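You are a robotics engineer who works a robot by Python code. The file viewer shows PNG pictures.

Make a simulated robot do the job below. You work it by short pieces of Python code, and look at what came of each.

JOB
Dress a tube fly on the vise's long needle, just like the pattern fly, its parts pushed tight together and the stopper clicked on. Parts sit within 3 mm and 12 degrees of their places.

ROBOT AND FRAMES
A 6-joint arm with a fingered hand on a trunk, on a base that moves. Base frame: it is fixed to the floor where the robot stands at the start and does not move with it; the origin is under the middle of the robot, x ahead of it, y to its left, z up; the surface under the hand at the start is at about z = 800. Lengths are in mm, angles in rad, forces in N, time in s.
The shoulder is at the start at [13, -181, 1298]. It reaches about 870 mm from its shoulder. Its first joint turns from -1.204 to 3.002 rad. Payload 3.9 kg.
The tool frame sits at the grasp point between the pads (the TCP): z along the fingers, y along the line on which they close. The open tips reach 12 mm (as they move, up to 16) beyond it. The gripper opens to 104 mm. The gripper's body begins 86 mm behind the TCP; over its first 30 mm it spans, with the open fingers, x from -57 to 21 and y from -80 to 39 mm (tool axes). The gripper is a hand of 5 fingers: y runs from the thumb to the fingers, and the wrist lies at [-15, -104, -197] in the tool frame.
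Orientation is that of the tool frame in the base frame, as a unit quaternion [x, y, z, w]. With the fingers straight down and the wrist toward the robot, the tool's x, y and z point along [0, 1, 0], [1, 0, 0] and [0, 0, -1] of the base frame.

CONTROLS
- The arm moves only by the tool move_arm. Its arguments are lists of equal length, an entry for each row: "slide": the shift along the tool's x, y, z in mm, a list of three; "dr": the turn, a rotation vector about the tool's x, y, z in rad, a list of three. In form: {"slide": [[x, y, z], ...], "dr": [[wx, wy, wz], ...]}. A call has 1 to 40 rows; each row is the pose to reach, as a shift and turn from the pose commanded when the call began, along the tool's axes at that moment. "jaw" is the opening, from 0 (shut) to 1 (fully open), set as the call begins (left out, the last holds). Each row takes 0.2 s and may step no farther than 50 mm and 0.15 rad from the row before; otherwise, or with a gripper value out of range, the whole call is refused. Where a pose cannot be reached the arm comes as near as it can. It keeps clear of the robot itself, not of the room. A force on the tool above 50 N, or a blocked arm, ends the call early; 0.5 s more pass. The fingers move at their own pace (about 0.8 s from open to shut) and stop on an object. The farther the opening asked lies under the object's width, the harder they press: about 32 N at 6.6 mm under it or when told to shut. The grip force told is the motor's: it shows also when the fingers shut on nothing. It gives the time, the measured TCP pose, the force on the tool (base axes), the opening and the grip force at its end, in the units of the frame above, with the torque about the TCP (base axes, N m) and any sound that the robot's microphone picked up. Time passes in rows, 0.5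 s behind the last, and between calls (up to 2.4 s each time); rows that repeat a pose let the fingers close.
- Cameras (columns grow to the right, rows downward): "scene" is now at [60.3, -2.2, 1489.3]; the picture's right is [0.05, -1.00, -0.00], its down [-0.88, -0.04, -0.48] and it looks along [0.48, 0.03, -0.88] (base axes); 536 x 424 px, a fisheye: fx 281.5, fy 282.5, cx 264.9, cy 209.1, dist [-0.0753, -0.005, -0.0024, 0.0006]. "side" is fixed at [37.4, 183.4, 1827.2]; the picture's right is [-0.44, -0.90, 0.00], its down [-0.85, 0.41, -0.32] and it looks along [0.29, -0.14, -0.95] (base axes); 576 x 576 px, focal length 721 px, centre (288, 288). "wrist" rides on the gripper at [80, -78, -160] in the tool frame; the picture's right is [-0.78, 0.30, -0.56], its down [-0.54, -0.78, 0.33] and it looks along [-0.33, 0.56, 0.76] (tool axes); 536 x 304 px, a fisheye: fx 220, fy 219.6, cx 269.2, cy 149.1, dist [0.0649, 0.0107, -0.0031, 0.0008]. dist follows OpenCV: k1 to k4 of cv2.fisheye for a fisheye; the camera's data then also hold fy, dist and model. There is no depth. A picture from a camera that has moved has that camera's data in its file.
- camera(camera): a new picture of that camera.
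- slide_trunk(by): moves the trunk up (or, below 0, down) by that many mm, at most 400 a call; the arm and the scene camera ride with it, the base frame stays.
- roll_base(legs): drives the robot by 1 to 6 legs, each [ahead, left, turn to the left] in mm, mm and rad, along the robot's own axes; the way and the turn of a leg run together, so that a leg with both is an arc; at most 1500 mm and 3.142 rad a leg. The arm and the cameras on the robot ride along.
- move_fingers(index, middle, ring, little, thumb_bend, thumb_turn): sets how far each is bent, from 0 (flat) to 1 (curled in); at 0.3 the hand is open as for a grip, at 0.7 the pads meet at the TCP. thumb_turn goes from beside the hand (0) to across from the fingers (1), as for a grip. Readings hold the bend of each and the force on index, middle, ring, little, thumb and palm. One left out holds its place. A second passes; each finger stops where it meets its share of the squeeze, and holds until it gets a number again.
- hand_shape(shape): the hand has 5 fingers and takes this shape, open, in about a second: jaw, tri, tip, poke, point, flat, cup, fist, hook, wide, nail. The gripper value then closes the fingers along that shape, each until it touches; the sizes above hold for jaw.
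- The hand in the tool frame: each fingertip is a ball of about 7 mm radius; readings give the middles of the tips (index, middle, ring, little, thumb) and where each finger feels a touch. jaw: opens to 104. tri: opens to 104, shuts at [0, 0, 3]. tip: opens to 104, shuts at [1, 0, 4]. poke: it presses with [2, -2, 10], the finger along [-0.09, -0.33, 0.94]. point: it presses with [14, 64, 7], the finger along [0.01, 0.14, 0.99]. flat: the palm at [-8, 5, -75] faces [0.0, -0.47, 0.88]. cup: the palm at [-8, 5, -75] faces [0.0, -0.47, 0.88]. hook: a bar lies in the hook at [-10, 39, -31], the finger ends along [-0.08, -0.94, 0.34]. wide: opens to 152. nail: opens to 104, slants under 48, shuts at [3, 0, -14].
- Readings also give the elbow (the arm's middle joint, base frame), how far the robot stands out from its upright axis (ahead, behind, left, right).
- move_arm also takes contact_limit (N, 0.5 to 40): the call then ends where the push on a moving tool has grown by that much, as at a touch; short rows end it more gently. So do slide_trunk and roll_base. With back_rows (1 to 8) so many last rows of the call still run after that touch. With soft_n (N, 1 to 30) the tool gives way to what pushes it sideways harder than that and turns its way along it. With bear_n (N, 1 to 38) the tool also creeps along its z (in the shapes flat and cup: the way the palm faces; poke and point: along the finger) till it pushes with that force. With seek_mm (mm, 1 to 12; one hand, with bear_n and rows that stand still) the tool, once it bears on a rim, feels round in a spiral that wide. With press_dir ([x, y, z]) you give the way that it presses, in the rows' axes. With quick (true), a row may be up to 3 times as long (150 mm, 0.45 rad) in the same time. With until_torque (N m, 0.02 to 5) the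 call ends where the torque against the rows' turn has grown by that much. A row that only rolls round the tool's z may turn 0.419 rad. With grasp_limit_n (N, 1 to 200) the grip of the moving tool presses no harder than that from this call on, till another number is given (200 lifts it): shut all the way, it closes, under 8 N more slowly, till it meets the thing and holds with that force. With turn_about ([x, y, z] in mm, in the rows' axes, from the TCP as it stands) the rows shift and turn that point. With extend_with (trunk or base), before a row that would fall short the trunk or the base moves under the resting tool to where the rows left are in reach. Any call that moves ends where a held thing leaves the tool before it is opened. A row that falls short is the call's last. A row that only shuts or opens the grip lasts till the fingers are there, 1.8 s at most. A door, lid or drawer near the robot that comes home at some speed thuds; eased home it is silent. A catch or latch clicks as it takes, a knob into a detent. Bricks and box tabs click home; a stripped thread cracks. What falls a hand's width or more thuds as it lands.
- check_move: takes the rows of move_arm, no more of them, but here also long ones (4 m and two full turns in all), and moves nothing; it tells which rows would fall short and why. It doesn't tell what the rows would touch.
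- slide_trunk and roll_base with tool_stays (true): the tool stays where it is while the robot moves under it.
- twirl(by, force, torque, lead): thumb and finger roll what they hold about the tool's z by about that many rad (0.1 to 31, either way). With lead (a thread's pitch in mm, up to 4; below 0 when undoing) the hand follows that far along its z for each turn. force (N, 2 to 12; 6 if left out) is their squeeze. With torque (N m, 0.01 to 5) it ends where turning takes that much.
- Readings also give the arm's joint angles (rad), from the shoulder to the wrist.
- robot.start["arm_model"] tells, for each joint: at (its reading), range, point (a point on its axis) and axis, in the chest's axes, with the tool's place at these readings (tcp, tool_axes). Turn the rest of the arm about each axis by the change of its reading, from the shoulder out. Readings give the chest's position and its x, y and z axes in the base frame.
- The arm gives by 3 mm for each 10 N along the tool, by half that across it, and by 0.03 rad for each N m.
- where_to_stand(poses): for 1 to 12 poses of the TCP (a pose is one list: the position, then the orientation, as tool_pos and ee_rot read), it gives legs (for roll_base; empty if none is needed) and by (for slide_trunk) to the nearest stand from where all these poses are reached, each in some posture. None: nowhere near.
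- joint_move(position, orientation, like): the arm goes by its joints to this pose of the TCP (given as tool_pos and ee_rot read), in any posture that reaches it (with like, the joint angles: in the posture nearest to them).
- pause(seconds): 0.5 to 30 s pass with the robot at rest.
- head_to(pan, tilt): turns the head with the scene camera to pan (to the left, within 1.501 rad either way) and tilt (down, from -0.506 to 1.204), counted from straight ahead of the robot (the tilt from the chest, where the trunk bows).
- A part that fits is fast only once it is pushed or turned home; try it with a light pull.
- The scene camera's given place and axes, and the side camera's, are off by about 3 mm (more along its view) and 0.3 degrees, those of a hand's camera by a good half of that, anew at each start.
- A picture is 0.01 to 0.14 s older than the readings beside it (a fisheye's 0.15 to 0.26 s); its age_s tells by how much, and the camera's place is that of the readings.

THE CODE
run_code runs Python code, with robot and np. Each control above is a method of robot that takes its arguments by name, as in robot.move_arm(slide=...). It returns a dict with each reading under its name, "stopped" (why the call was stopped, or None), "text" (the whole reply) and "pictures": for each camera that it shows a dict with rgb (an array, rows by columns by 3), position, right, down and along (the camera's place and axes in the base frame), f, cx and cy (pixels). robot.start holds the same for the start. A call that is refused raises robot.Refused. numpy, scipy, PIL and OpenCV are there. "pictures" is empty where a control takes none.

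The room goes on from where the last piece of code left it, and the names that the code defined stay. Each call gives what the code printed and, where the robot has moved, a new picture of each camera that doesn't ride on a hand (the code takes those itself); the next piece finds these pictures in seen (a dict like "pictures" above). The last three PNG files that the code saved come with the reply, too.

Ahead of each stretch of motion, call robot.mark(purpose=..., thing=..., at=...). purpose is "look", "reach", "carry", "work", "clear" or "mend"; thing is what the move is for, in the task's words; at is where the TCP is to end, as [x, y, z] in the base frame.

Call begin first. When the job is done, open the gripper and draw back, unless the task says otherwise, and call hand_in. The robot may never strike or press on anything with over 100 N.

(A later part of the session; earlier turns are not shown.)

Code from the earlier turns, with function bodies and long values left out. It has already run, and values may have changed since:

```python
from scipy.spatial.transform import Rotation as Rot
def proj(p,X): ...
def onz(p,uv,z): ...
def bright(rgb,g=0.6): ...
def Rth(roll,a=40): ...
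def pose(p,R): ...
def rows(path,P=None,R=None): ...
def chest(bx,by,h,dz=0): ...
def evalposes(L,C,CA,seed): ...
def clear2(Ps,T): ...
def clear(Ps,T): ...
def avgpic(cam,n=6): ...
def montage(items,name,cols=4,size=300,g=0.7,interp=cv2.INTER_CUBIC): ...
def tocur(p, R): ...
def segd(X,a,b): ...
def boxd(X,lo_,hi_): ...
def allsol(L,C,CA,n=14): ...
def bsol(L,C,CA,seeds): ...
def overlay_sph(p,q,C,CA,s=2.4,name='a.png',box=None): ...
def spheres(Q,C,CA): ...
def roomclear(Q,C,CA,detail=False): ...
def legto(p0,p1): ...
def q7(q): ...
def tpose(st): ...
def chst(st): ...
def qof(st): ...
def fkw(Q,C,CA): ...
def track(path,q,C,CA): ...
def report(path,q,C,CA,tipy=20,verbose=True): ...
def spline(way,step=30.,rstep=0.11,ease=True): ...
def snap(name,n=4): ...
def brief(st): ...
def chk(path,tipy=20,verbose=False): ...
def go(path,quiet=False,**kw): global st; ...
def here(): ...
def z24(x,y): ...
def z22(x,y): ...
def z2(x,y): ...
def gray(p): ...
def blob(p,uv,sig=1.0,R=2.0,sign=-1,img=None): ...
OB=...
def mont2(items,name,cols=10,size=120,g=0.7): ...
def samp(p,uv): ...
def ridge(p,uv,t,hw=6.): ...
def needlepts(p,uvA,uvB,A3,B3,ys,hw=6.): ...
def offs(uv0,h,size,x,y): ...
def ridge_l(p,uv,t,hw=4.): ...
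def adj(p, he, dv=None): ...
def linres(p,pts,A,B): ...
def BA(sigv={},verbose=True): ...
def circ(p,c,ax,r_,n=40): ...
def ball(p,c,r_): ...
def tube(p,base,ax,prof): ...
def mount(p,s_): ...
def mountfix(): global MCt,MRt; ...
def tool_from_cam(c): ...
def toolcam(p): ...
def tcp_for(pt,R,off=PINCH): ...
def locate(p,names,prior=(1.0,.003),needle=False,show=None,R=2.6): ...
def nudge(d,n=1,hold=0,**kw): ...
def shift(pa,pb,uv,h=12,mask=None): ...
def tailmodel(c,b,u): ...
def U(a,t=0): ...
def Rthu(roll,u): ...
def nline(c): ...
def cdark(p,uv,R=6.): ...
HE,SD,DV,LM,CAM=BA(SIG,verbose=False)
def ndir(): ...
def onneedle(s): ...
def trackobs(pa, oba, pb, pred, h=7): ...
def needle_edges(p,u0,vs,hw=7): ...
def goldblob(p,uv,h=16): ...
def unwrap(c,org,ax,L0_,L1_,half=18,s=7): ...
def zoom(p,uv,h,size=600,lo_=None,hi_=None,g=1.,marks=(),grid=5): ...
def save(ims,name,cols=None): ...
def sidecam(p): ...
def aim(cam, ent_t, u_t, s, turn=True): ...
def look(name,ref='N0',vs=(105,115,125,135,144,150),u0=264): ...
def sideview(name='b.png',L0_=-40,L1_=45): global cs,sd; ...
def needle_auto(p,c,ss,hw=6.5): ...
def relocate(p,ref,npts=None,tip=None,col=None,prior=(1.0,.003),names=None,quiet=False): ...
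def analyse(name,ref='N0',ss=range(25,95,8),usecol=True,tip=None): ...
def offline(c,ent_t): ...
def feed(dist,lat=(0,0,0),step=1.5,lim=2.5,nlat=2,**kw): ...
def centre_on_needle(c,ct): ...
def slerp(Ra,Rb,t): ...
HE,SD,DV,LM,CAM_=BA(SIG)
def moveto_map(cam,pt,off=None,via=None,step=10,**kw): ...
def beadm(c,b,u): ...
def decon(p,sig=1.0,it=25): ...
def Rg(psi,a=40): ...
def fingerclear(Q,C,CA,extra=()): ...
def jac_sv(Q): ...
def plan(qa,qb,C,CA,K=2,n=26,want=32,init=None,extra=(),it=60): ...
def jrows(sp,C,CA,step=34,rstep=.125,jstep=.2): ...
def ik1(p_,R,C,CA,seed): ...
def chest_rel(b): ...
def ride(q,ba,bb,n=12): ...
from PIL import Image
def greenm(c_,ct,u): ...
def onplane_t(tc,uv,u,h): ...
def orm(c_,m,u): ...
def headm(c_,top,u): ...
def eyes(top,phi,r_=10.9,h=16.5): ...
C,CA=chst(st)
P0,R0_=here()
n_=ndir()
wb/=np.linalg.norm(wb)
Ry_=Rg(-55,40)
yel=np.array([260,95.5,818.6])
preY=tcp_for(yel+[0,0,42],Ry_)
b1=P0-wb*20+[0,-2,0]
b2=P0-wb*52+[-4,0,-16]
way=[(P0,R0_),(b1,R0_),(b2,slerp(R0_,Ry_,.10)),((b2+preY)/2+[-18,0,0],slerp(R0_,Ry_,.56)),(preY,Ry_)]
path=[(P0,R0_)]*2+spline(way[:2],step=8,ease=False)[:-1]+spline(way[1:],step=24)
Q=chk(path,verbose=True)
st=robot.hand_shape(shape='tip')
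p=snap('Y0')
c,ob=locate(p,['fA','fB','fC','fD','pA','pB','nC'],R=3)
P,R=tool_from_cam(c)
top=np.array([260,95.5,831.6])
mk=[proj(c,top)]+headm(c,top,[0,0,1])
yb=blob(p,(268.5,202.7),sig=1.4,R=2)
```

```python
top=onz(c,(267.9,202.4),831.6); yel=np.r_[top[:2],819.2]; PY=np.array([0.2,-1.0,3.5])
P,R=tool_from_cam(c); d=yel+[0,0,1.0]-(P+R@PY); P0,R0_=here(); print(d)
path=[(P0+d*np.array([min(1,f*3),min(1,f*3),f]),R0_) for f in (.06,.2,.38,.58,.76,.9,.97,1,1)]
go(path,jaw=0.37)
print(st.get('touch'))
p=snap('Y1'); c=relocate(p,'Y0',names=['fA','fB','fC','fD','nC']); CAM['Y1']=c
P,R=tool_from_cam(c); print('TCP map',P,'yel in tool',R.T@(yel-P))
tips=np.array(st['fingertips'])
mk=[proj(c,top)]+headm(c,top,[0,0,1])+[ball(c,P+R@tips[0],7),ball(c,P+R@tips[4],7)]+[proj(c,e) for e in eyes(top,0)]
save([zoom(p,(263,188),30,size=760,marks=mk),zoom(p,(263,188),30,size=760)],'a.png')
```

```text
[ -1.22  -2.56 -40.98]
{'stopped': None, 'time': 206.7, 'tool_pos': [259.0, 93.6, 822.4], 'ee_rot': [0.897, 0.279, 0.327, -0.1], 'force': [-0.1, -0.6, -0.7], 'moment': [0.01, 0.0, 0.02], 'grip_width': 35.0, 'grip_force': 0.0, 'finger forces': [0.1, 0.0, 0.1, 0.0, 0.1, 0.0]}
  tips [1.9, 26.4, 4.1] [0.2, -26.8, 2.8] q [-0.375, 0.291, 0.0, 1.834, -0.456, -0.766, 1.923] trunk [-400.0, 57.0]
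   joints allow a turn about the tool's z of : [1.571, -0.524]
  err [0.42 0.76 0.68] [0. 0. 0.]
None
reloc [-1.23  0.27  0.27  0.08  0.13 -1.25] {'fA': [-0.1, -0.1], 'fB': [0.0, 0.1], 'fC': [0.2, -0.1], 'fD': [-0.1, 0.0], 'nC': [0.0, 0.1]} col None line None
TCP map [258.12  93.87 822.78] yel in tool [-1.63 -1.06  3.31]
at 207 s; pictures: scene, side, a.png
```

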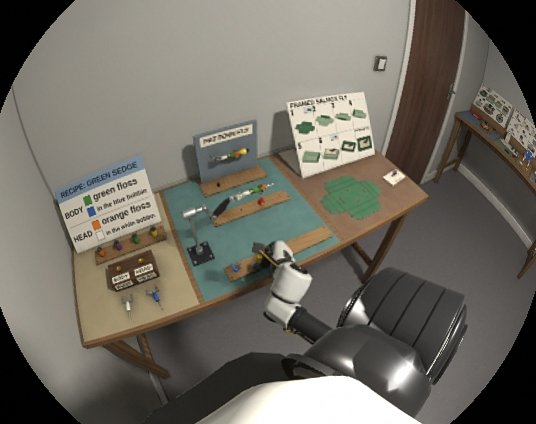

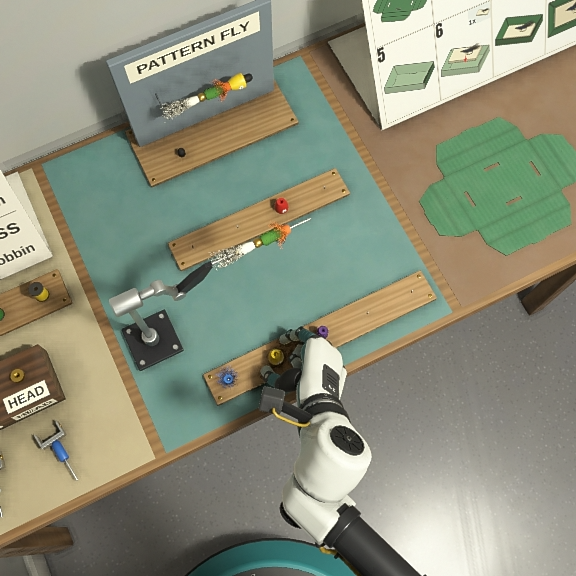

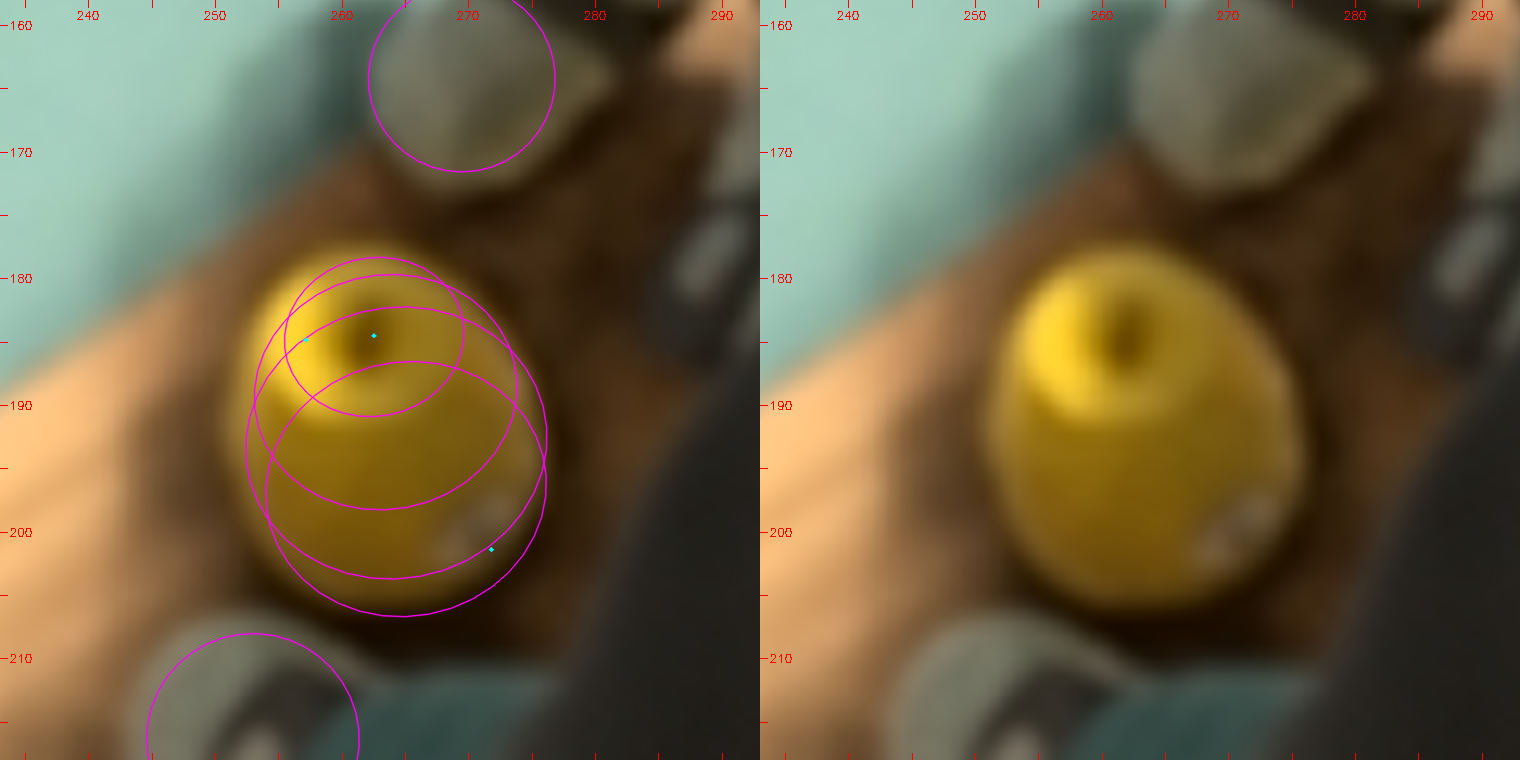

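```python
top=onz(c,(261.4,184.7),831.6); yel=np.r_[top[:2],819.2]
d=yel-(P+R@np.array([0.6,-0.8,3.6])); print(top,d)
nudge(d,1,hold=1,jaw=0,grasp_limit_n=6)
print(st['touch'],st['bend'])
p=snap('Y2'); c=relocate(p,'Y0',names=['fA','fB','fC','fD','nC']); CAM['Y2']=c
P,R=tool_from_cam(c); print('TCP map',P,'yel in tool',R.T@(yel-P),'top in tool',R.T@(top-P))
tips=np.array(st['fingertips'])
mk=[proj(c,top)]+headm(c,top,[0,0,1])+[ball(c,P+R@tips[0],7),ball(c,P+R@tips[4],7)]+[proj(c,e) for e in eyes(top,0)]
save([zoom(p,(263,188),26,size=760,marks=mk),zoom(p,(263,188),26,size=760)],'a.png')
```

```text
[258.73  96.07 831.6 ] [-1.24 -0.02 -1.21]
{'stopped': None, 'time': 208.2, 'tool_pos': [258.7, 93.0, 821.9], 'ee_rot': [0.897, 0.279, 0.327, -0.099], 'force': [1.1, -0.4, 0.7], 'moment': [0.01, 0.0, 0.01], 'grip_width': 11.3, 'grip_force': 3.9, 'finger forces': [2.1, 0.0, 0.1, 0.0, 1.9, 0.1]}
  tips [0.5, 14.9, 5.7] [0.6, -17.9, 3.5] q [-0.38, 0.293, 0.0, 1.836, -0.457, -0.764, 1.929] trunk [-400.0, 57.0]
   touch : [[0.8, 9.7, 6.3], None, None, None, [-1.9, -11.0, 4.6]]
   joints allow a turn about the tool's z of : [1.571, -0.524]
  err [ 0.94 -0.58  0.71] [-0.1  -0.03 -0.04]
[[0.8, 9.7, 6.3], None, None, None, [-1.9, -11.0, 4.6]] [0.62, 0.93, 0.95, 0.96, 0.64, 1.0]
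reloc [-1.19  0.48  0.58  0.02 -0.1  -0.47] {'fA': [-0.1, -0.1], 'fB': [-0.0, 0.1], 'fC': [0.4, -0.0], 'fD': [-0.2, -0.0], 'nC': [0.0, 0.0]} col None line None
TCP map [256.86  93.1  822.77] yel in tool [ 0.16 -1.4   4.81] top in tool [ 8.15 -1.37 -4.68]
at 210 s; pictures: scene, side, a.png
```

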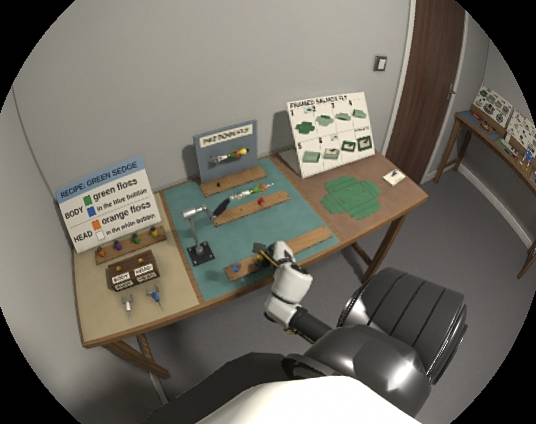

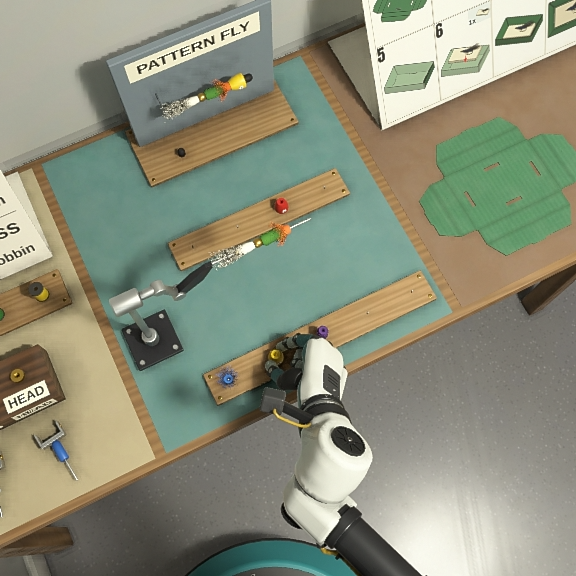

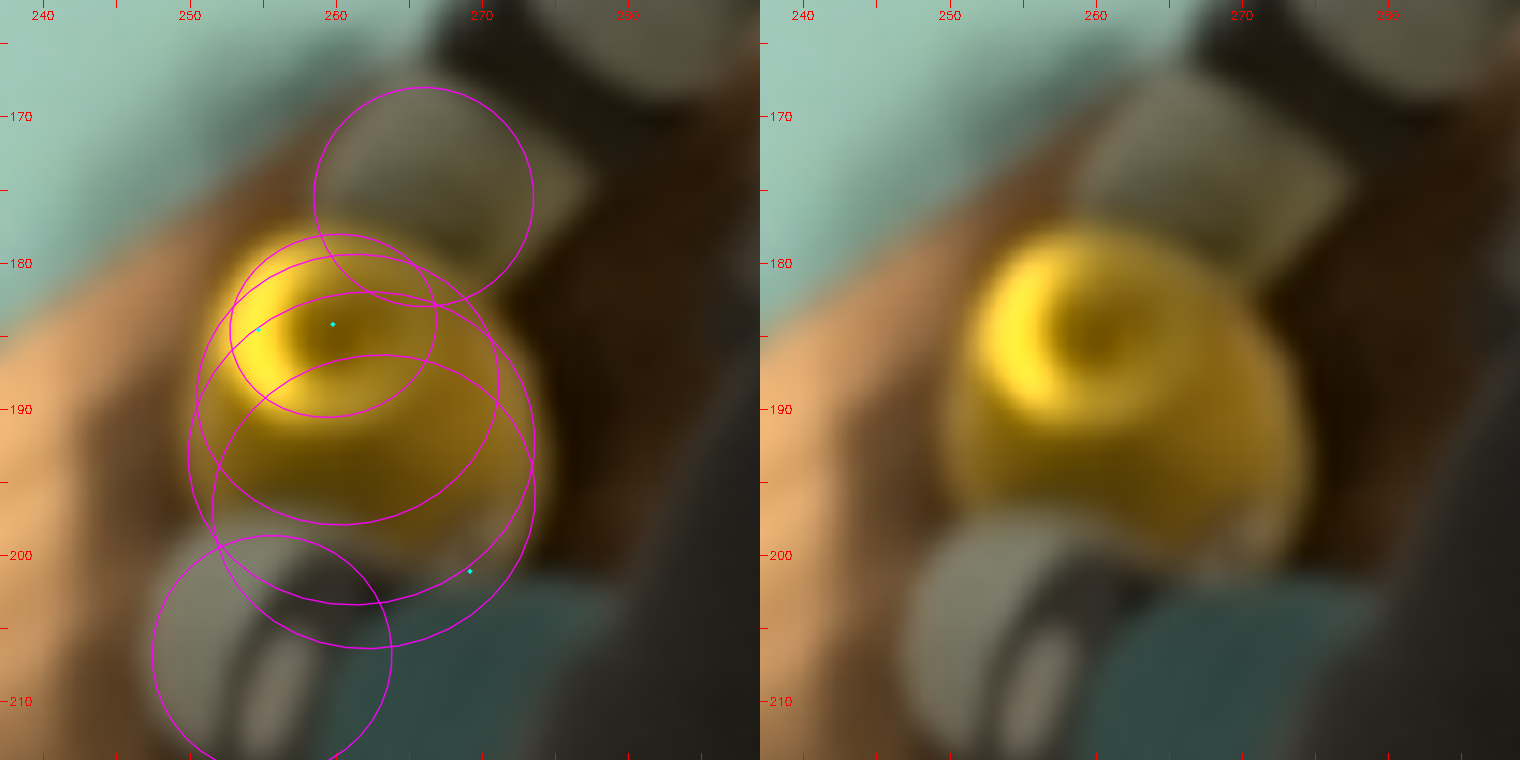

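```python
robot.mark(purpose='carry',thing='yellow head',at=[365,-30,984])
P0,R0_=here()
go([(P0+[0,0,z],R0_) for z in (1.5,4,8,13,18)],contact_limit=5)
print(st['touch'],st['bend'])
p=snap('Y3'); c=relocate(p,'Y0',names=['fA','fB','fC','fD','nC']); CAM['Y3']=c
tc=toolcam(p); top_t=np.array([8.15,-1.37,-4.68]); u_t=U(40)
e_t=R0_.T@[-1,0,0]
def eye_t(top_t,u_t,e_t): return top_t-u_t*16.5+e_t*10.9
mk=[proj(tc,top_t)]+headm(tc,top_t,u_t)+[proj(tc,eye_t(top_t,u_t,e_t))]
save([zoom(p,(263,188),26,size=760,marks=mk),zoom(p,(263,188),26,size=760)],'a.png')
```

```text
{'stopped': None, 'time': 211.5, 'tool_pos': [258.1, 91.8, 839.1], 'ee_rot': [0.897, 0.278, 0.327, -0.101], 'force': [0.2, -0.5, 0.1], 'moment': [0.0, -0.01, 0.01], 'grip_width': 11.9, 'grip_force': 6.5, 'finger forces': [5.7, 0.0, 0.1, 0.0, 5.7, 0.1]}
  tips [0.1, 12.1, 4.7] [-0.5, -17.4, 3.2] q [-0.387, 0.311, 0.0, 1.899, -0.422, -0.819, 1.902] trunk [-400.0, 57.0]
   touch : [[0.6, 9.3, 4.5], None, None, None, [-1.2, -10.5, 4.2]]
   joints allow a turn about the tool's z of : [1.571, -0.524]
  err [-0.6 -1.2 -0.8] [ 0.24  0.08 -0.03]
[[0.6, 9.3, 4.5], None, None, None, [-1.2, -10.5, 4.2]] [0.64, 1.0, 1.0, 1.0, 0.64, 1.0]
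reloc [-2.13  0.46  0.34 -0.63 -0.28 -1.33] {'fA': [-0.1, -0.0], 'fB': [0.0, 0.1], 'fC': [0.2, -0.0], 'fD': [-0.1, -0.2], 'nC': [0.0, 0.1]} col None line None
at 213 s; pictures: scene, side, a.png
```

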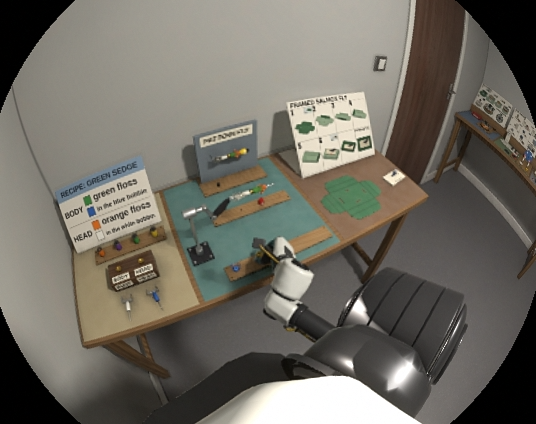

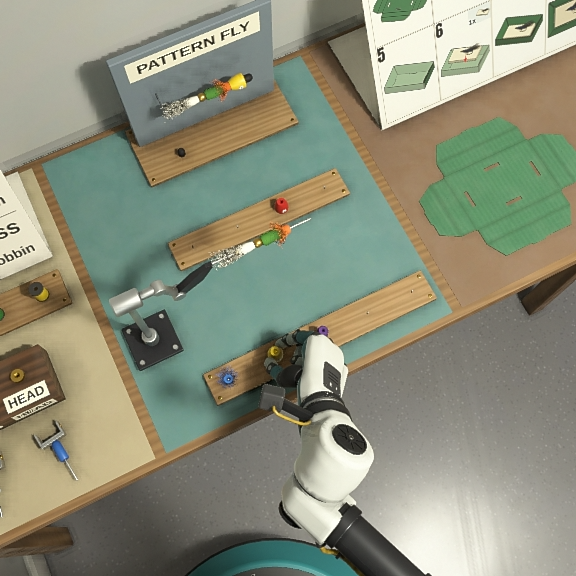

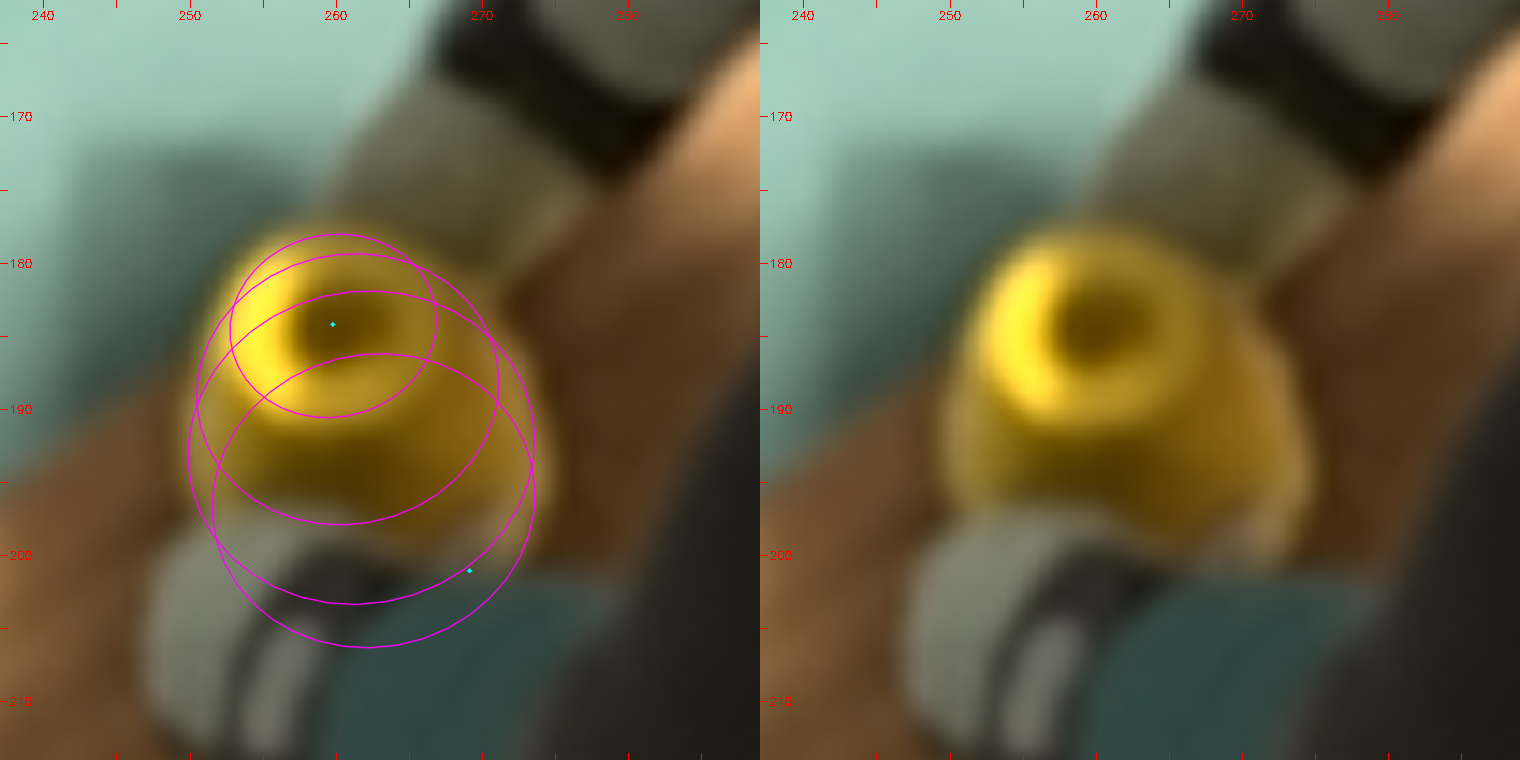

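```python
C,CA=chst(st)
mouth=onplane_t(tc,(259.8,184.4),u_t,top_t@u_t); print(mouth)
ex=np.cross([0,0,1],ndir()); ex/=np.linalg.norm(ex); print(ex)
R=Rot.align_vectors([ndir(),ex],[u_t,e_t],weights=[10,1])[0].as_matrix()
print(np.degrees(Rot.from_matrix(R@Rthu(55,u_t).T).as_rotvec()))
Pp=onneedle(-15)-R@mouth
P0,R0_=here()
way=[(P0,R0_),(P0+[2,-6,26],slerp(R0_,R,.08)),(np.array([290,20,925.]),slerp(R0_,R,.52)),(Pp+[-24,-13,-10],slerp(R0_,R,.90)),(Pp,R)]
pth=spline(way,step=22,rstep=.10)
Q=chk(pth,verbose=True); print(fingerclear(Q,C,CA).round())
```

```text
[ 8.09 -1.55 -4.73]
[-1.   -0.01  0.  ]
[ 0.01 -0.55  0.55]
0 [259.  90. 850.] [-0.39  0.32  1.92 -0.44 -0.86  1.88] e0.0 m0.59 sv72 body80 room75 tips146 dq0.04
1 [260.  87. 862.] [-0.38  0.32  1.95 -0.47 -0.91  1.83] e0.0 m0.56 sv74 body79 room91 tips140 dq0.05
2 [261.  83. 872.] [-0.37  0.31  1.97 -0.51 -0.94  1.79] e0.0 m0.55 sv75 body77 room104 tips134 dq0.04
3 [264.  77. 880.] [-0.35  0.3   1.97 -0.56 -0.97  1.74] e0.0 m0.54 sv75 body75 room99 tips125 dq0.05
4 [266.  69. 889.] [-0.34  0.3   1.96 -0.62 -1.    1.7 ] e0.0 m0.55 sv75 body74 room93 tips115 dq0.06
5 [270.  60. 896.] [-0.32  0.3   1.95 -0.68 -1.01  1.66] e0.0 m0.56 sv75 body75 room86 tips106 dq0.06
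6 [275.  50. 904.] [-0.31  0.3   1.93 -0.75 -1.02  1.63] e0.0 m0.58 sv75 body76 room80 tips97 dq0.07
7 [280.  40. 911.] [-0.29  0.31  1.9  -0.82 -1.03  1.6 ] e0.0 m0.61 sv75 body79 room74 tips88 dq0.07
8 [285.  29. 918.] [-0.28  0.33  1.87 -0.88 -1.03  1.57] e0.0 m0.64 sv75 body83 room68 tips78 dq0.07
9 [291.  18. 927.] [-0.26  0.34  1.84 -0.95 -1.04  1.55] e0.0 m0.67 sv76 body87 room62 tips67 dq0.06
10 [298.   5. 936.] [-0.25  0.37  1.81 -1.   -1.04  1.53] e0.0 m0.71 sv76 body94 room57 tips56 dq0.06
11 [305.  -9. 945.] [-0.23  0.41  1.77 -1.05 -1.04  1.52] e0.0 m0.75 sv76 body103 room53 tips45 dq0.05
12 [313. -23. 954.] [-0.22  0.45  1.72 -1.11 -1.03  1.52] e0.0 m0.79 sv76 body111 room49 tips39 dq0.05
13 [321. -34. 962.] [-0.21  0.48  1.68 -1.16 -1.02  1.51] e0.0 m0.84 sv76 body118 room45 tips36 dq0.06
14 [329. -42. 970.] [-0.18  0.49  1.63 -1.22 -1.01  1.51] e0.0 m0.88 sv76 body122 room42 tips35 dq0.06
15 [338. -45. 976.] [-0.16  0.5   1.58 -1.29 -1.    1.5 ] e0.0 m0.90 sv75 body123 room39 tips34 dq0.07
16 [347. -43. 981.] [-0.12  0.49  1.54 -1.36 -0.99  1.49] e0.0 m0.89 sv75 body121 room36 tips30 dq0.07
17 [356. -38. 984.] [-0.09  0.47  1.5  -1.43 -0.97  1.48] e0.0 m0.87 sv74 body117 room33 tips22 dq0.07
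18 [364. -32. 987.] [-0.05  0.45  1.46 -1.49 -0.96  1.47] e0.0 m0.86 sv73 body113 room31 tips16 dq0.06
[33. 42. 47. 52. 57. 64. 60. 59. 54. 47. 42. 35. 32. 32. 32. 32. 31. 26. 21.]
at 213 s; pictures: none, as the robot has not moved
```

```python
robot.mark(purpose='carry',thing='yellow head',at=Pp.round().tolist())
go(pth+[pth[-1]])
print(st['touch'])
p=snap('YN0'); c=relocate(p,'GN0',names=['fC','fD','pB','peye','d6','d1']); offline(c,mouth)
p,c=analyse('YN0',ss=range(4,25,3),usecol=False)
tc=toolcam(p); offline(c,mouth)
mk=[proj(tc,mouth)]+headm(tc,mouth,u_t)+[proj(tc,eye_t(mouth,u_t,e_t))]+[proj(c,np.array([onneedle(s_) for s_ in np.linspace(-30,80,10)])),proj(c,LM['tip'])]
save([zoom(p,(260,180),28,size=760,marks=mk,g=.8),zoom(p,(260,180),28,size=760,g=.8)],'a.png')
sideview('b.png',-85,60)
```

```text
{'stopped': None, 'time': 218.3, 'tool_pos': [364.0, -29.8, 986.5], 'ee_rot': [0.705, 0.43, 0.04, 0.562], 'force': [0.0, -0.6, -0.9], 'moment': [0.0, -0.01, 0.02], 'grip_width': 11.9, 'grip_force': 6.0, 'finger forces': [5.5, 0.1, 0.1, 0.0, 5.6, 0.0]}
  tips [0.1, 12.1, 4.7] [-0.5, -17.4, 3.2] q [-0.058, 0.449, 0.0, 1.475, -1.491, -0.965, 1.461] trunk [-400.0, 57.0]
   touch : [[-0.3, 9.4, 5.7], None, None, None, [-0.9, -11.0, 3.8]]
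   joints allow a turn about the tool's z of : [1.92, -3.84]
  err [-0.03  2.47 -0.7 ] [ 0.27 -0.28  0.07]
[[-0.3, 9.4, 5.7], None, None, None, [-0.9, -11.0, 3.8]]
reloc [-0.17  0.11 -1.    2.05  0.35 -0.77] {'fC': [-0.1, -0.0], 'fD': [-0.1, 0.0], 'pB': [0.0, 0.1], 'peye': [0.1, 0.1], 'd6': [-0.0, 0.0], 'd1': [0.1, -0.1]} col None line None
mouth s=-13.1 off line: base [-0.74 -0.01 -0.59] tool [-0.22 -0.9  -0.18]
reloc [ 0.06 -0.11 -1.09  2.46 -0.07 -0.88] {'fC': [-0.1, 0.0], 'fD': [0.0, -0.2], 'pB': [-0.2, -0.1], 'peye': [0.1, 0.5], 'd6': [-0.0, 0.1], 'd1': [0.2, -0.2]} col None line []
tip in tool [ 16.78  -0.72 -14.92] tip px [258.21 175.67] dir [ 0.65 -0.   -0.76]
mouth s=-13.4 off line: base [-0.54 -0.   -0.71] tool [-0.04 -0.9  -0.03]
at 219 s; pictures: scene, side, a.png, b.png
```

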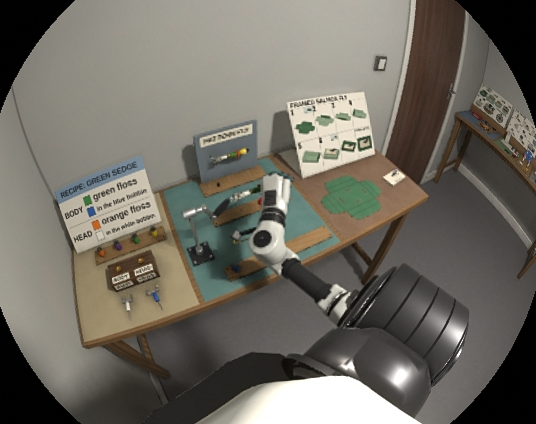

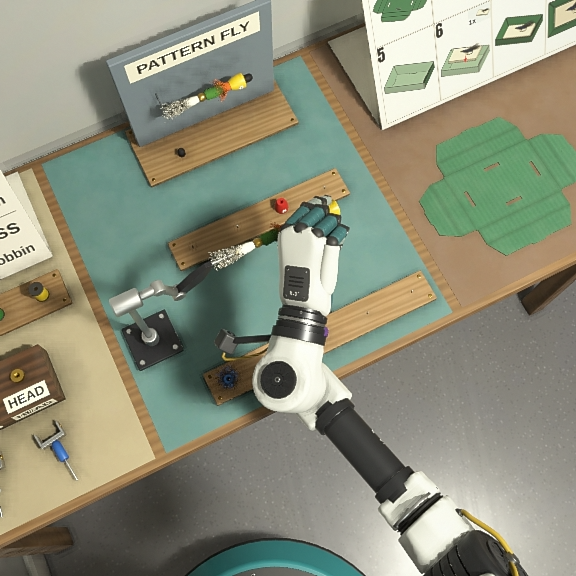

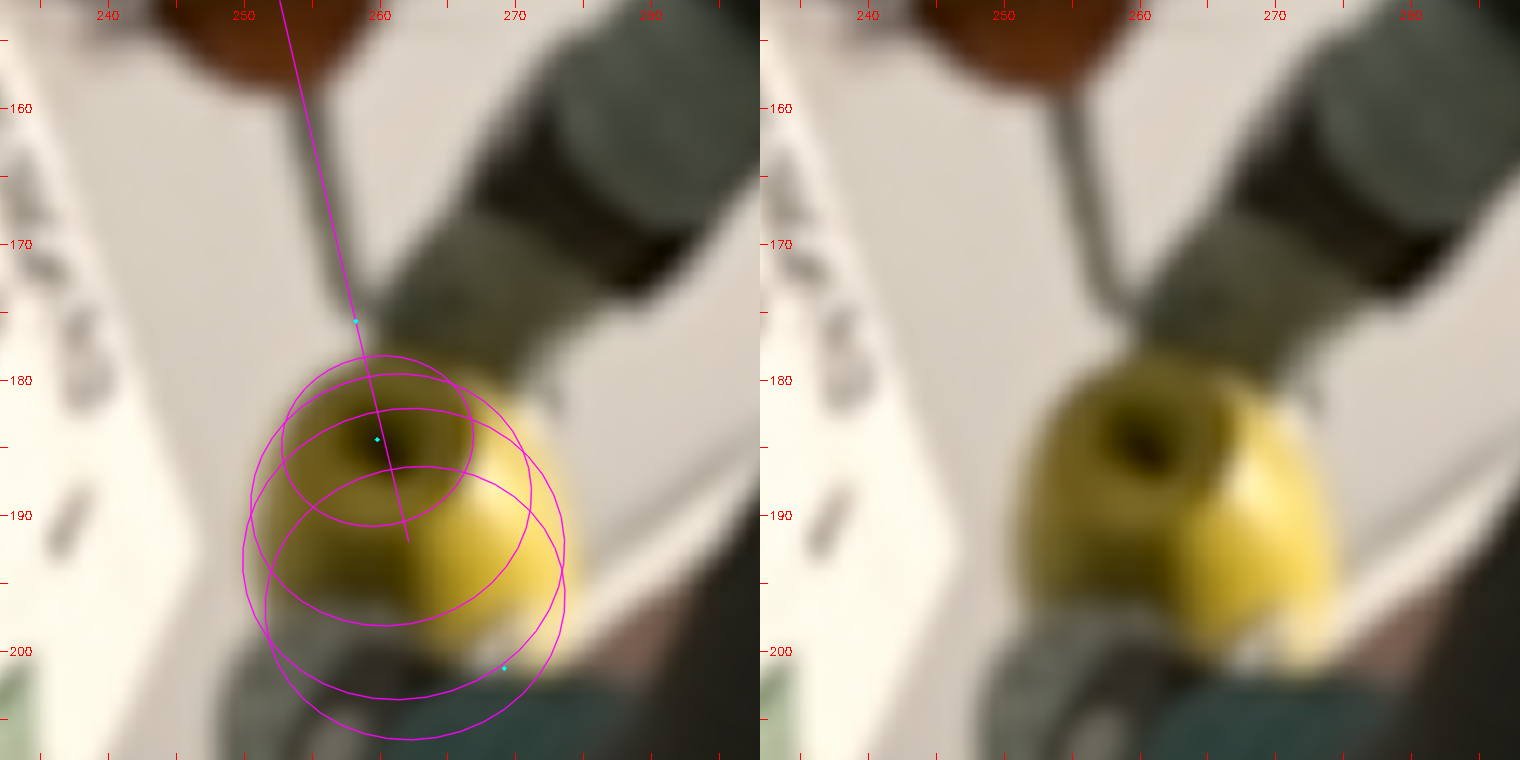

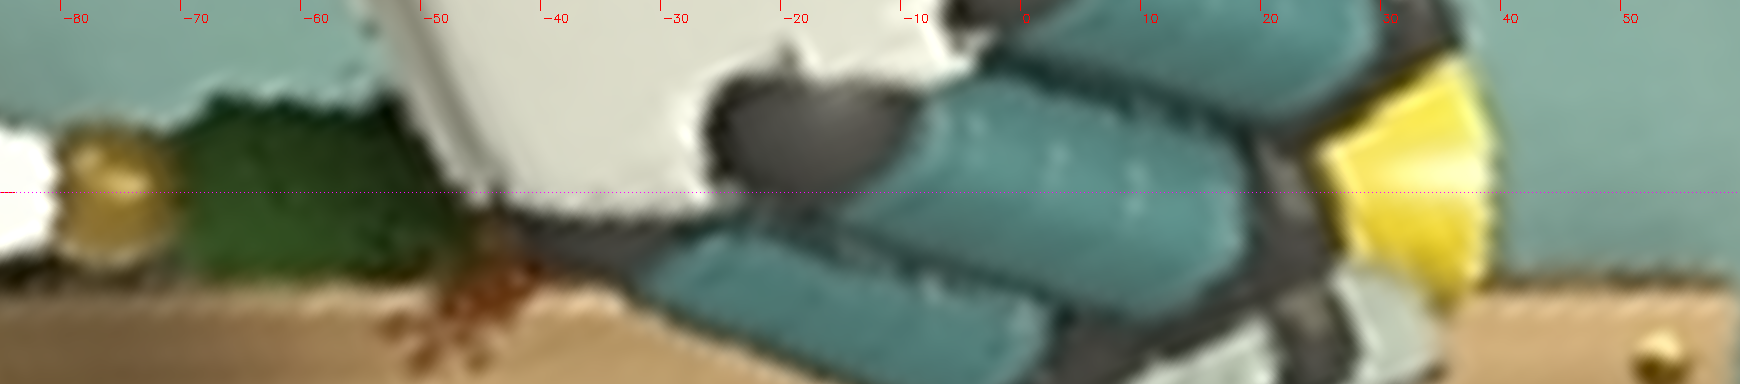

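```python
P0,R0_=here(); lat=np.array([0.55,0,0.35])
ds=[3,6,9]+list(np.arange(11,31.1,1.65))
robot.mark(purpose='carry',thing='yellow head',at=(P0+ndir()*45.5).round().tolist())
go([(P0+lat*min(1,(i+1)/2)+ndir()*d,R0_) for i,d in enumerate(ds)],contact_limit=2.2)
print(st['touch'],(here()[0]-P0)@ndir())
p=snap('YN1'); c=relocate(p,'YN0',names=['fC','fD','pB','peye','d6','d1']); CAM['YN1']=c; offline(c,mouth)
mk=[proj(tc,mouth)]+headm(tc,mouth,u_t)+[proj(tc,eye_t(mouth,u_t,e_t))]+[proj(c,np.array([onneedle(s_) for s_ in np.linspace(-30,80,10)])),proj(c,LM['tip'])]
save([zoom(p,(260,184),26,size=760,marks=mk,g=.8),zoom(p,(260,184),26,size=760,g=.8)],'a.png')
sideview('b.png',-85,60)
```

```text
{'stopped': None, 'time': 223.0, 'tool_pos': [363.5, 0.5, 986.2], 'ee_rot': [0.705, 0.43, 0.04, 0.562], 'force': [0.7, 0.1, -0.5], 'moment': [0.0, -0.04, 0.03], 'grip_width': 13.7, 'grip_force': 5.8, 'finger forces': [5.7, 0.0, 0.0, 0.0, 5.7, 0.0]}
  tips [0.1, 12.1, 4.7] [-0.5, -17.4, 3.2] q [-0.03, 0.367, 0.0, 1.485, -1.548, -0.963, 1.415] trunk [-400.0, 57.0]
   touch : [[0.5, 9.2, 4.7], None, None, None, [-1.7, -10.8, 4.6]]
   joints allow a turn about the tool's z of : [1.92, -3.84]
  err [-0.76 -0.5  -0.66] [0. 0. 0.]
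[[0.5, 9.2, 4.7], None, None, None, [-1.7, -10.8, 4.6]] 30.303290733948685
reloc [-0.94 -0.49 -0.38  0.84 -0.4  -3.43] {'fC': [-0.1, 0.2], 'fD': [-0.1, -0.2], 'pB': [-0.0, 0.2], 'peye': [0.2, 0.1], 'd6': [-0.1, 0.1], 'd1': [0.1, -0.4]} col None line None
mouth s=16.8 off line: base [ 0.09  0.   -0.73] tool [ 0.36 -0.55  0.31]
at 226 s; pictures: scene, side, a.png, b.png
```

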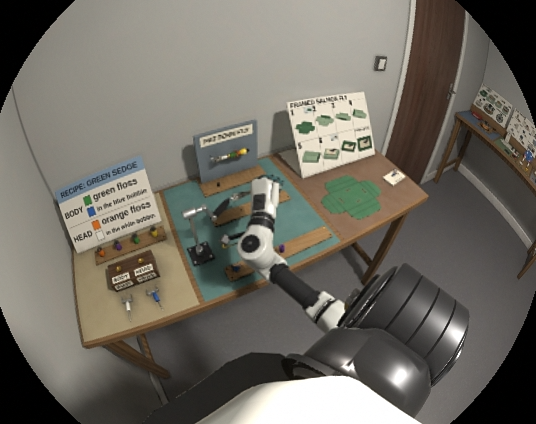

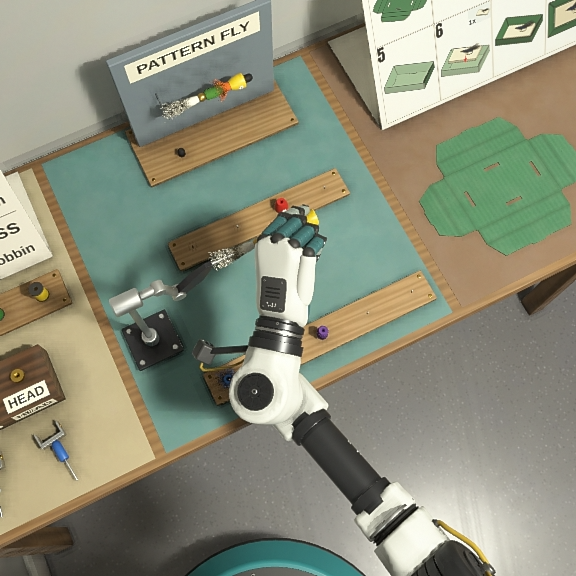

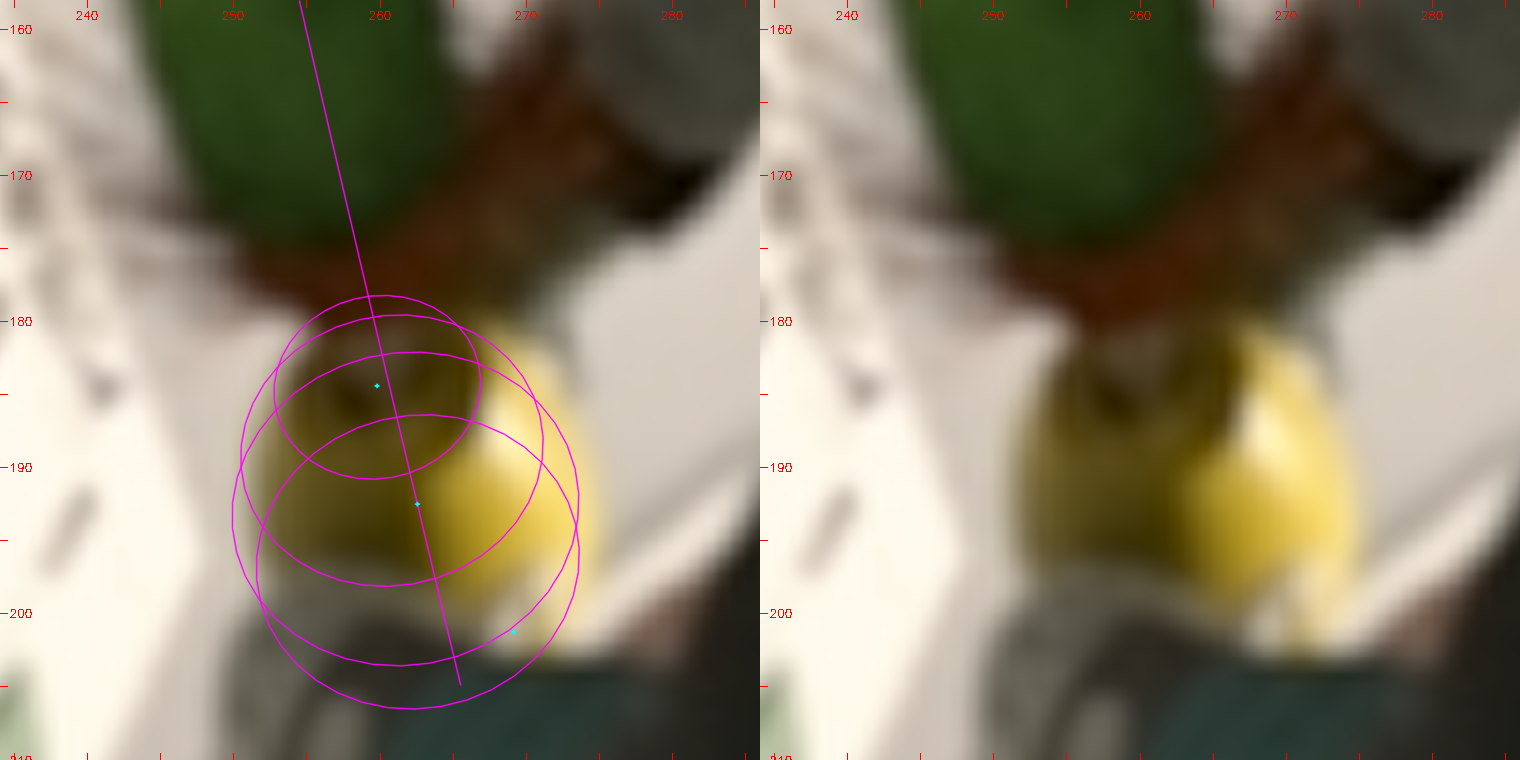

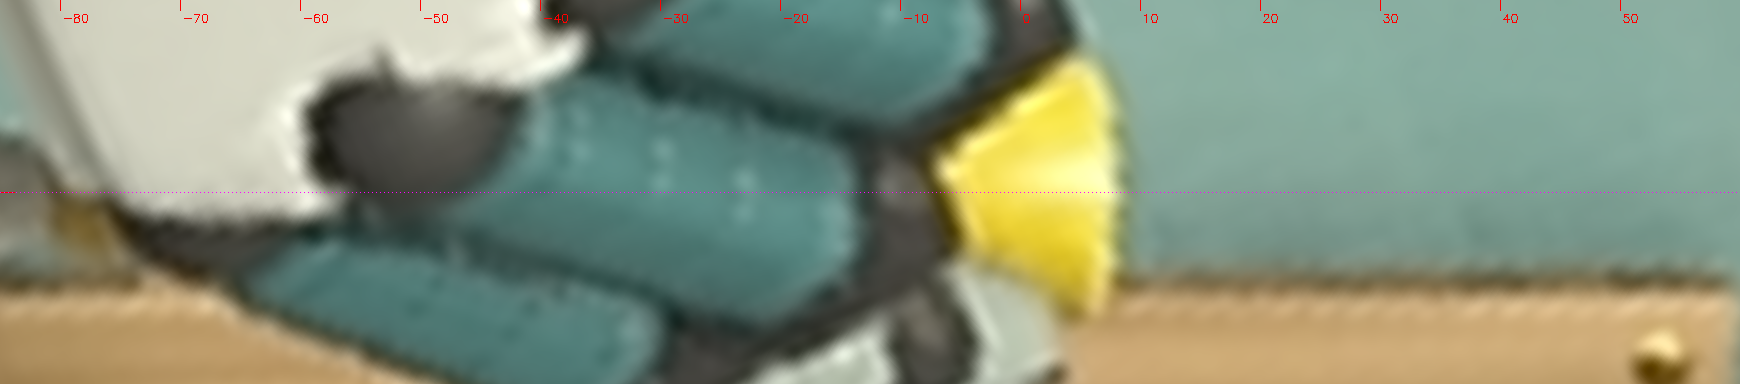

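```python
P0,R0_=here()
ds=[3,6.5,10]+list(np.arange(11.5,18.6,1.15))
robot.mark(purpose='work',thing='yellow head: push the parts tight together',at=(P0+ndir()*16).round().tolist())
go([(P0+np.array([0,0,.4])+ndir()*d,R0_) for i,d in enumerate(ds)],contact_limit=2.8)
print(st['touch'],(here()[0]-P0)@ndir())
p=snap('YN2'); c=relocate(p,'YN0',names=['fC','fD','pB','peye','d6','d1']); CAM['YN2']=c; offline(c,mouth)
mk=[proj(tc,mouth)]+headm(tc,mouth,u_t)+[proj(tc,eye_t(mouth,u_t,e_t))]
save([zoom(p,(260,184),26,size=760,marks=mk,g=.8),zoom(p,(260,184),26,size=760,g=.8)],'a.png')
sideview('b.png',-115,15)
```

```text
{'stopped': "stopped in row 10: the force on the tool changed by as much as was asked; the commanded pose now lies on the row's line, as far along as the tool got", 'time': 229.1, 'tool_pos': [363.0, 14.7, 988.8], 'ee_rot': [0.705, 0.43, 0.039, 0.562], 'force': [-0.3, -1.1, 0.5], 'moment': [-0.02, -0.02, -0.01], 'grip_width': 12.7, 'grip_force': 5.6, 'finger forces': [5.4, 0.0, 0.0, 0.0, 5.3, 0.0]}
  tips [0.7, 12.6, 4.1] [2.0, -17.3, 3.5] q [-0.016, 0.323, 0.0, 1.491, -1.578, -0.962, 1.395] trunk [-400.0, 57.0]
   touch : [[0.0, 7.8, 4.7], None, None, None, [1.0, -10.6, 4.5]]
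   joints allow a turn about the tool's z of : [1.92, -3.84]
   stopped in row 10 : the force on the tool changed by as much as was asked; the commanded pose now lies on the row's line, as far along as the tool got
  err [-0.33 -4.2   2.2 ] [-0.05  0.08 -0.06]
[[0.0, 7.8, 4.7], None, None, None, [1.0, -10.6, 4.5]] 14.204523045912545
reloc [-0.07 -1.35 -0.99  0.67  0.49 -0.31] {'fC': [-0.3, -0.0], 'pB': [0.1, 0.2], 'peye': [0.2, 0.4], 'd6': [-0.2, -0.1], 'd1': [0.1, -0.4]} col None line None
mouth s=32.6 off line: base [-0.77 -0.01  0.29] tool [-0.61 -0.2  -0.52]
at 229 s; pictures: scene, side, a.png, b.png
```

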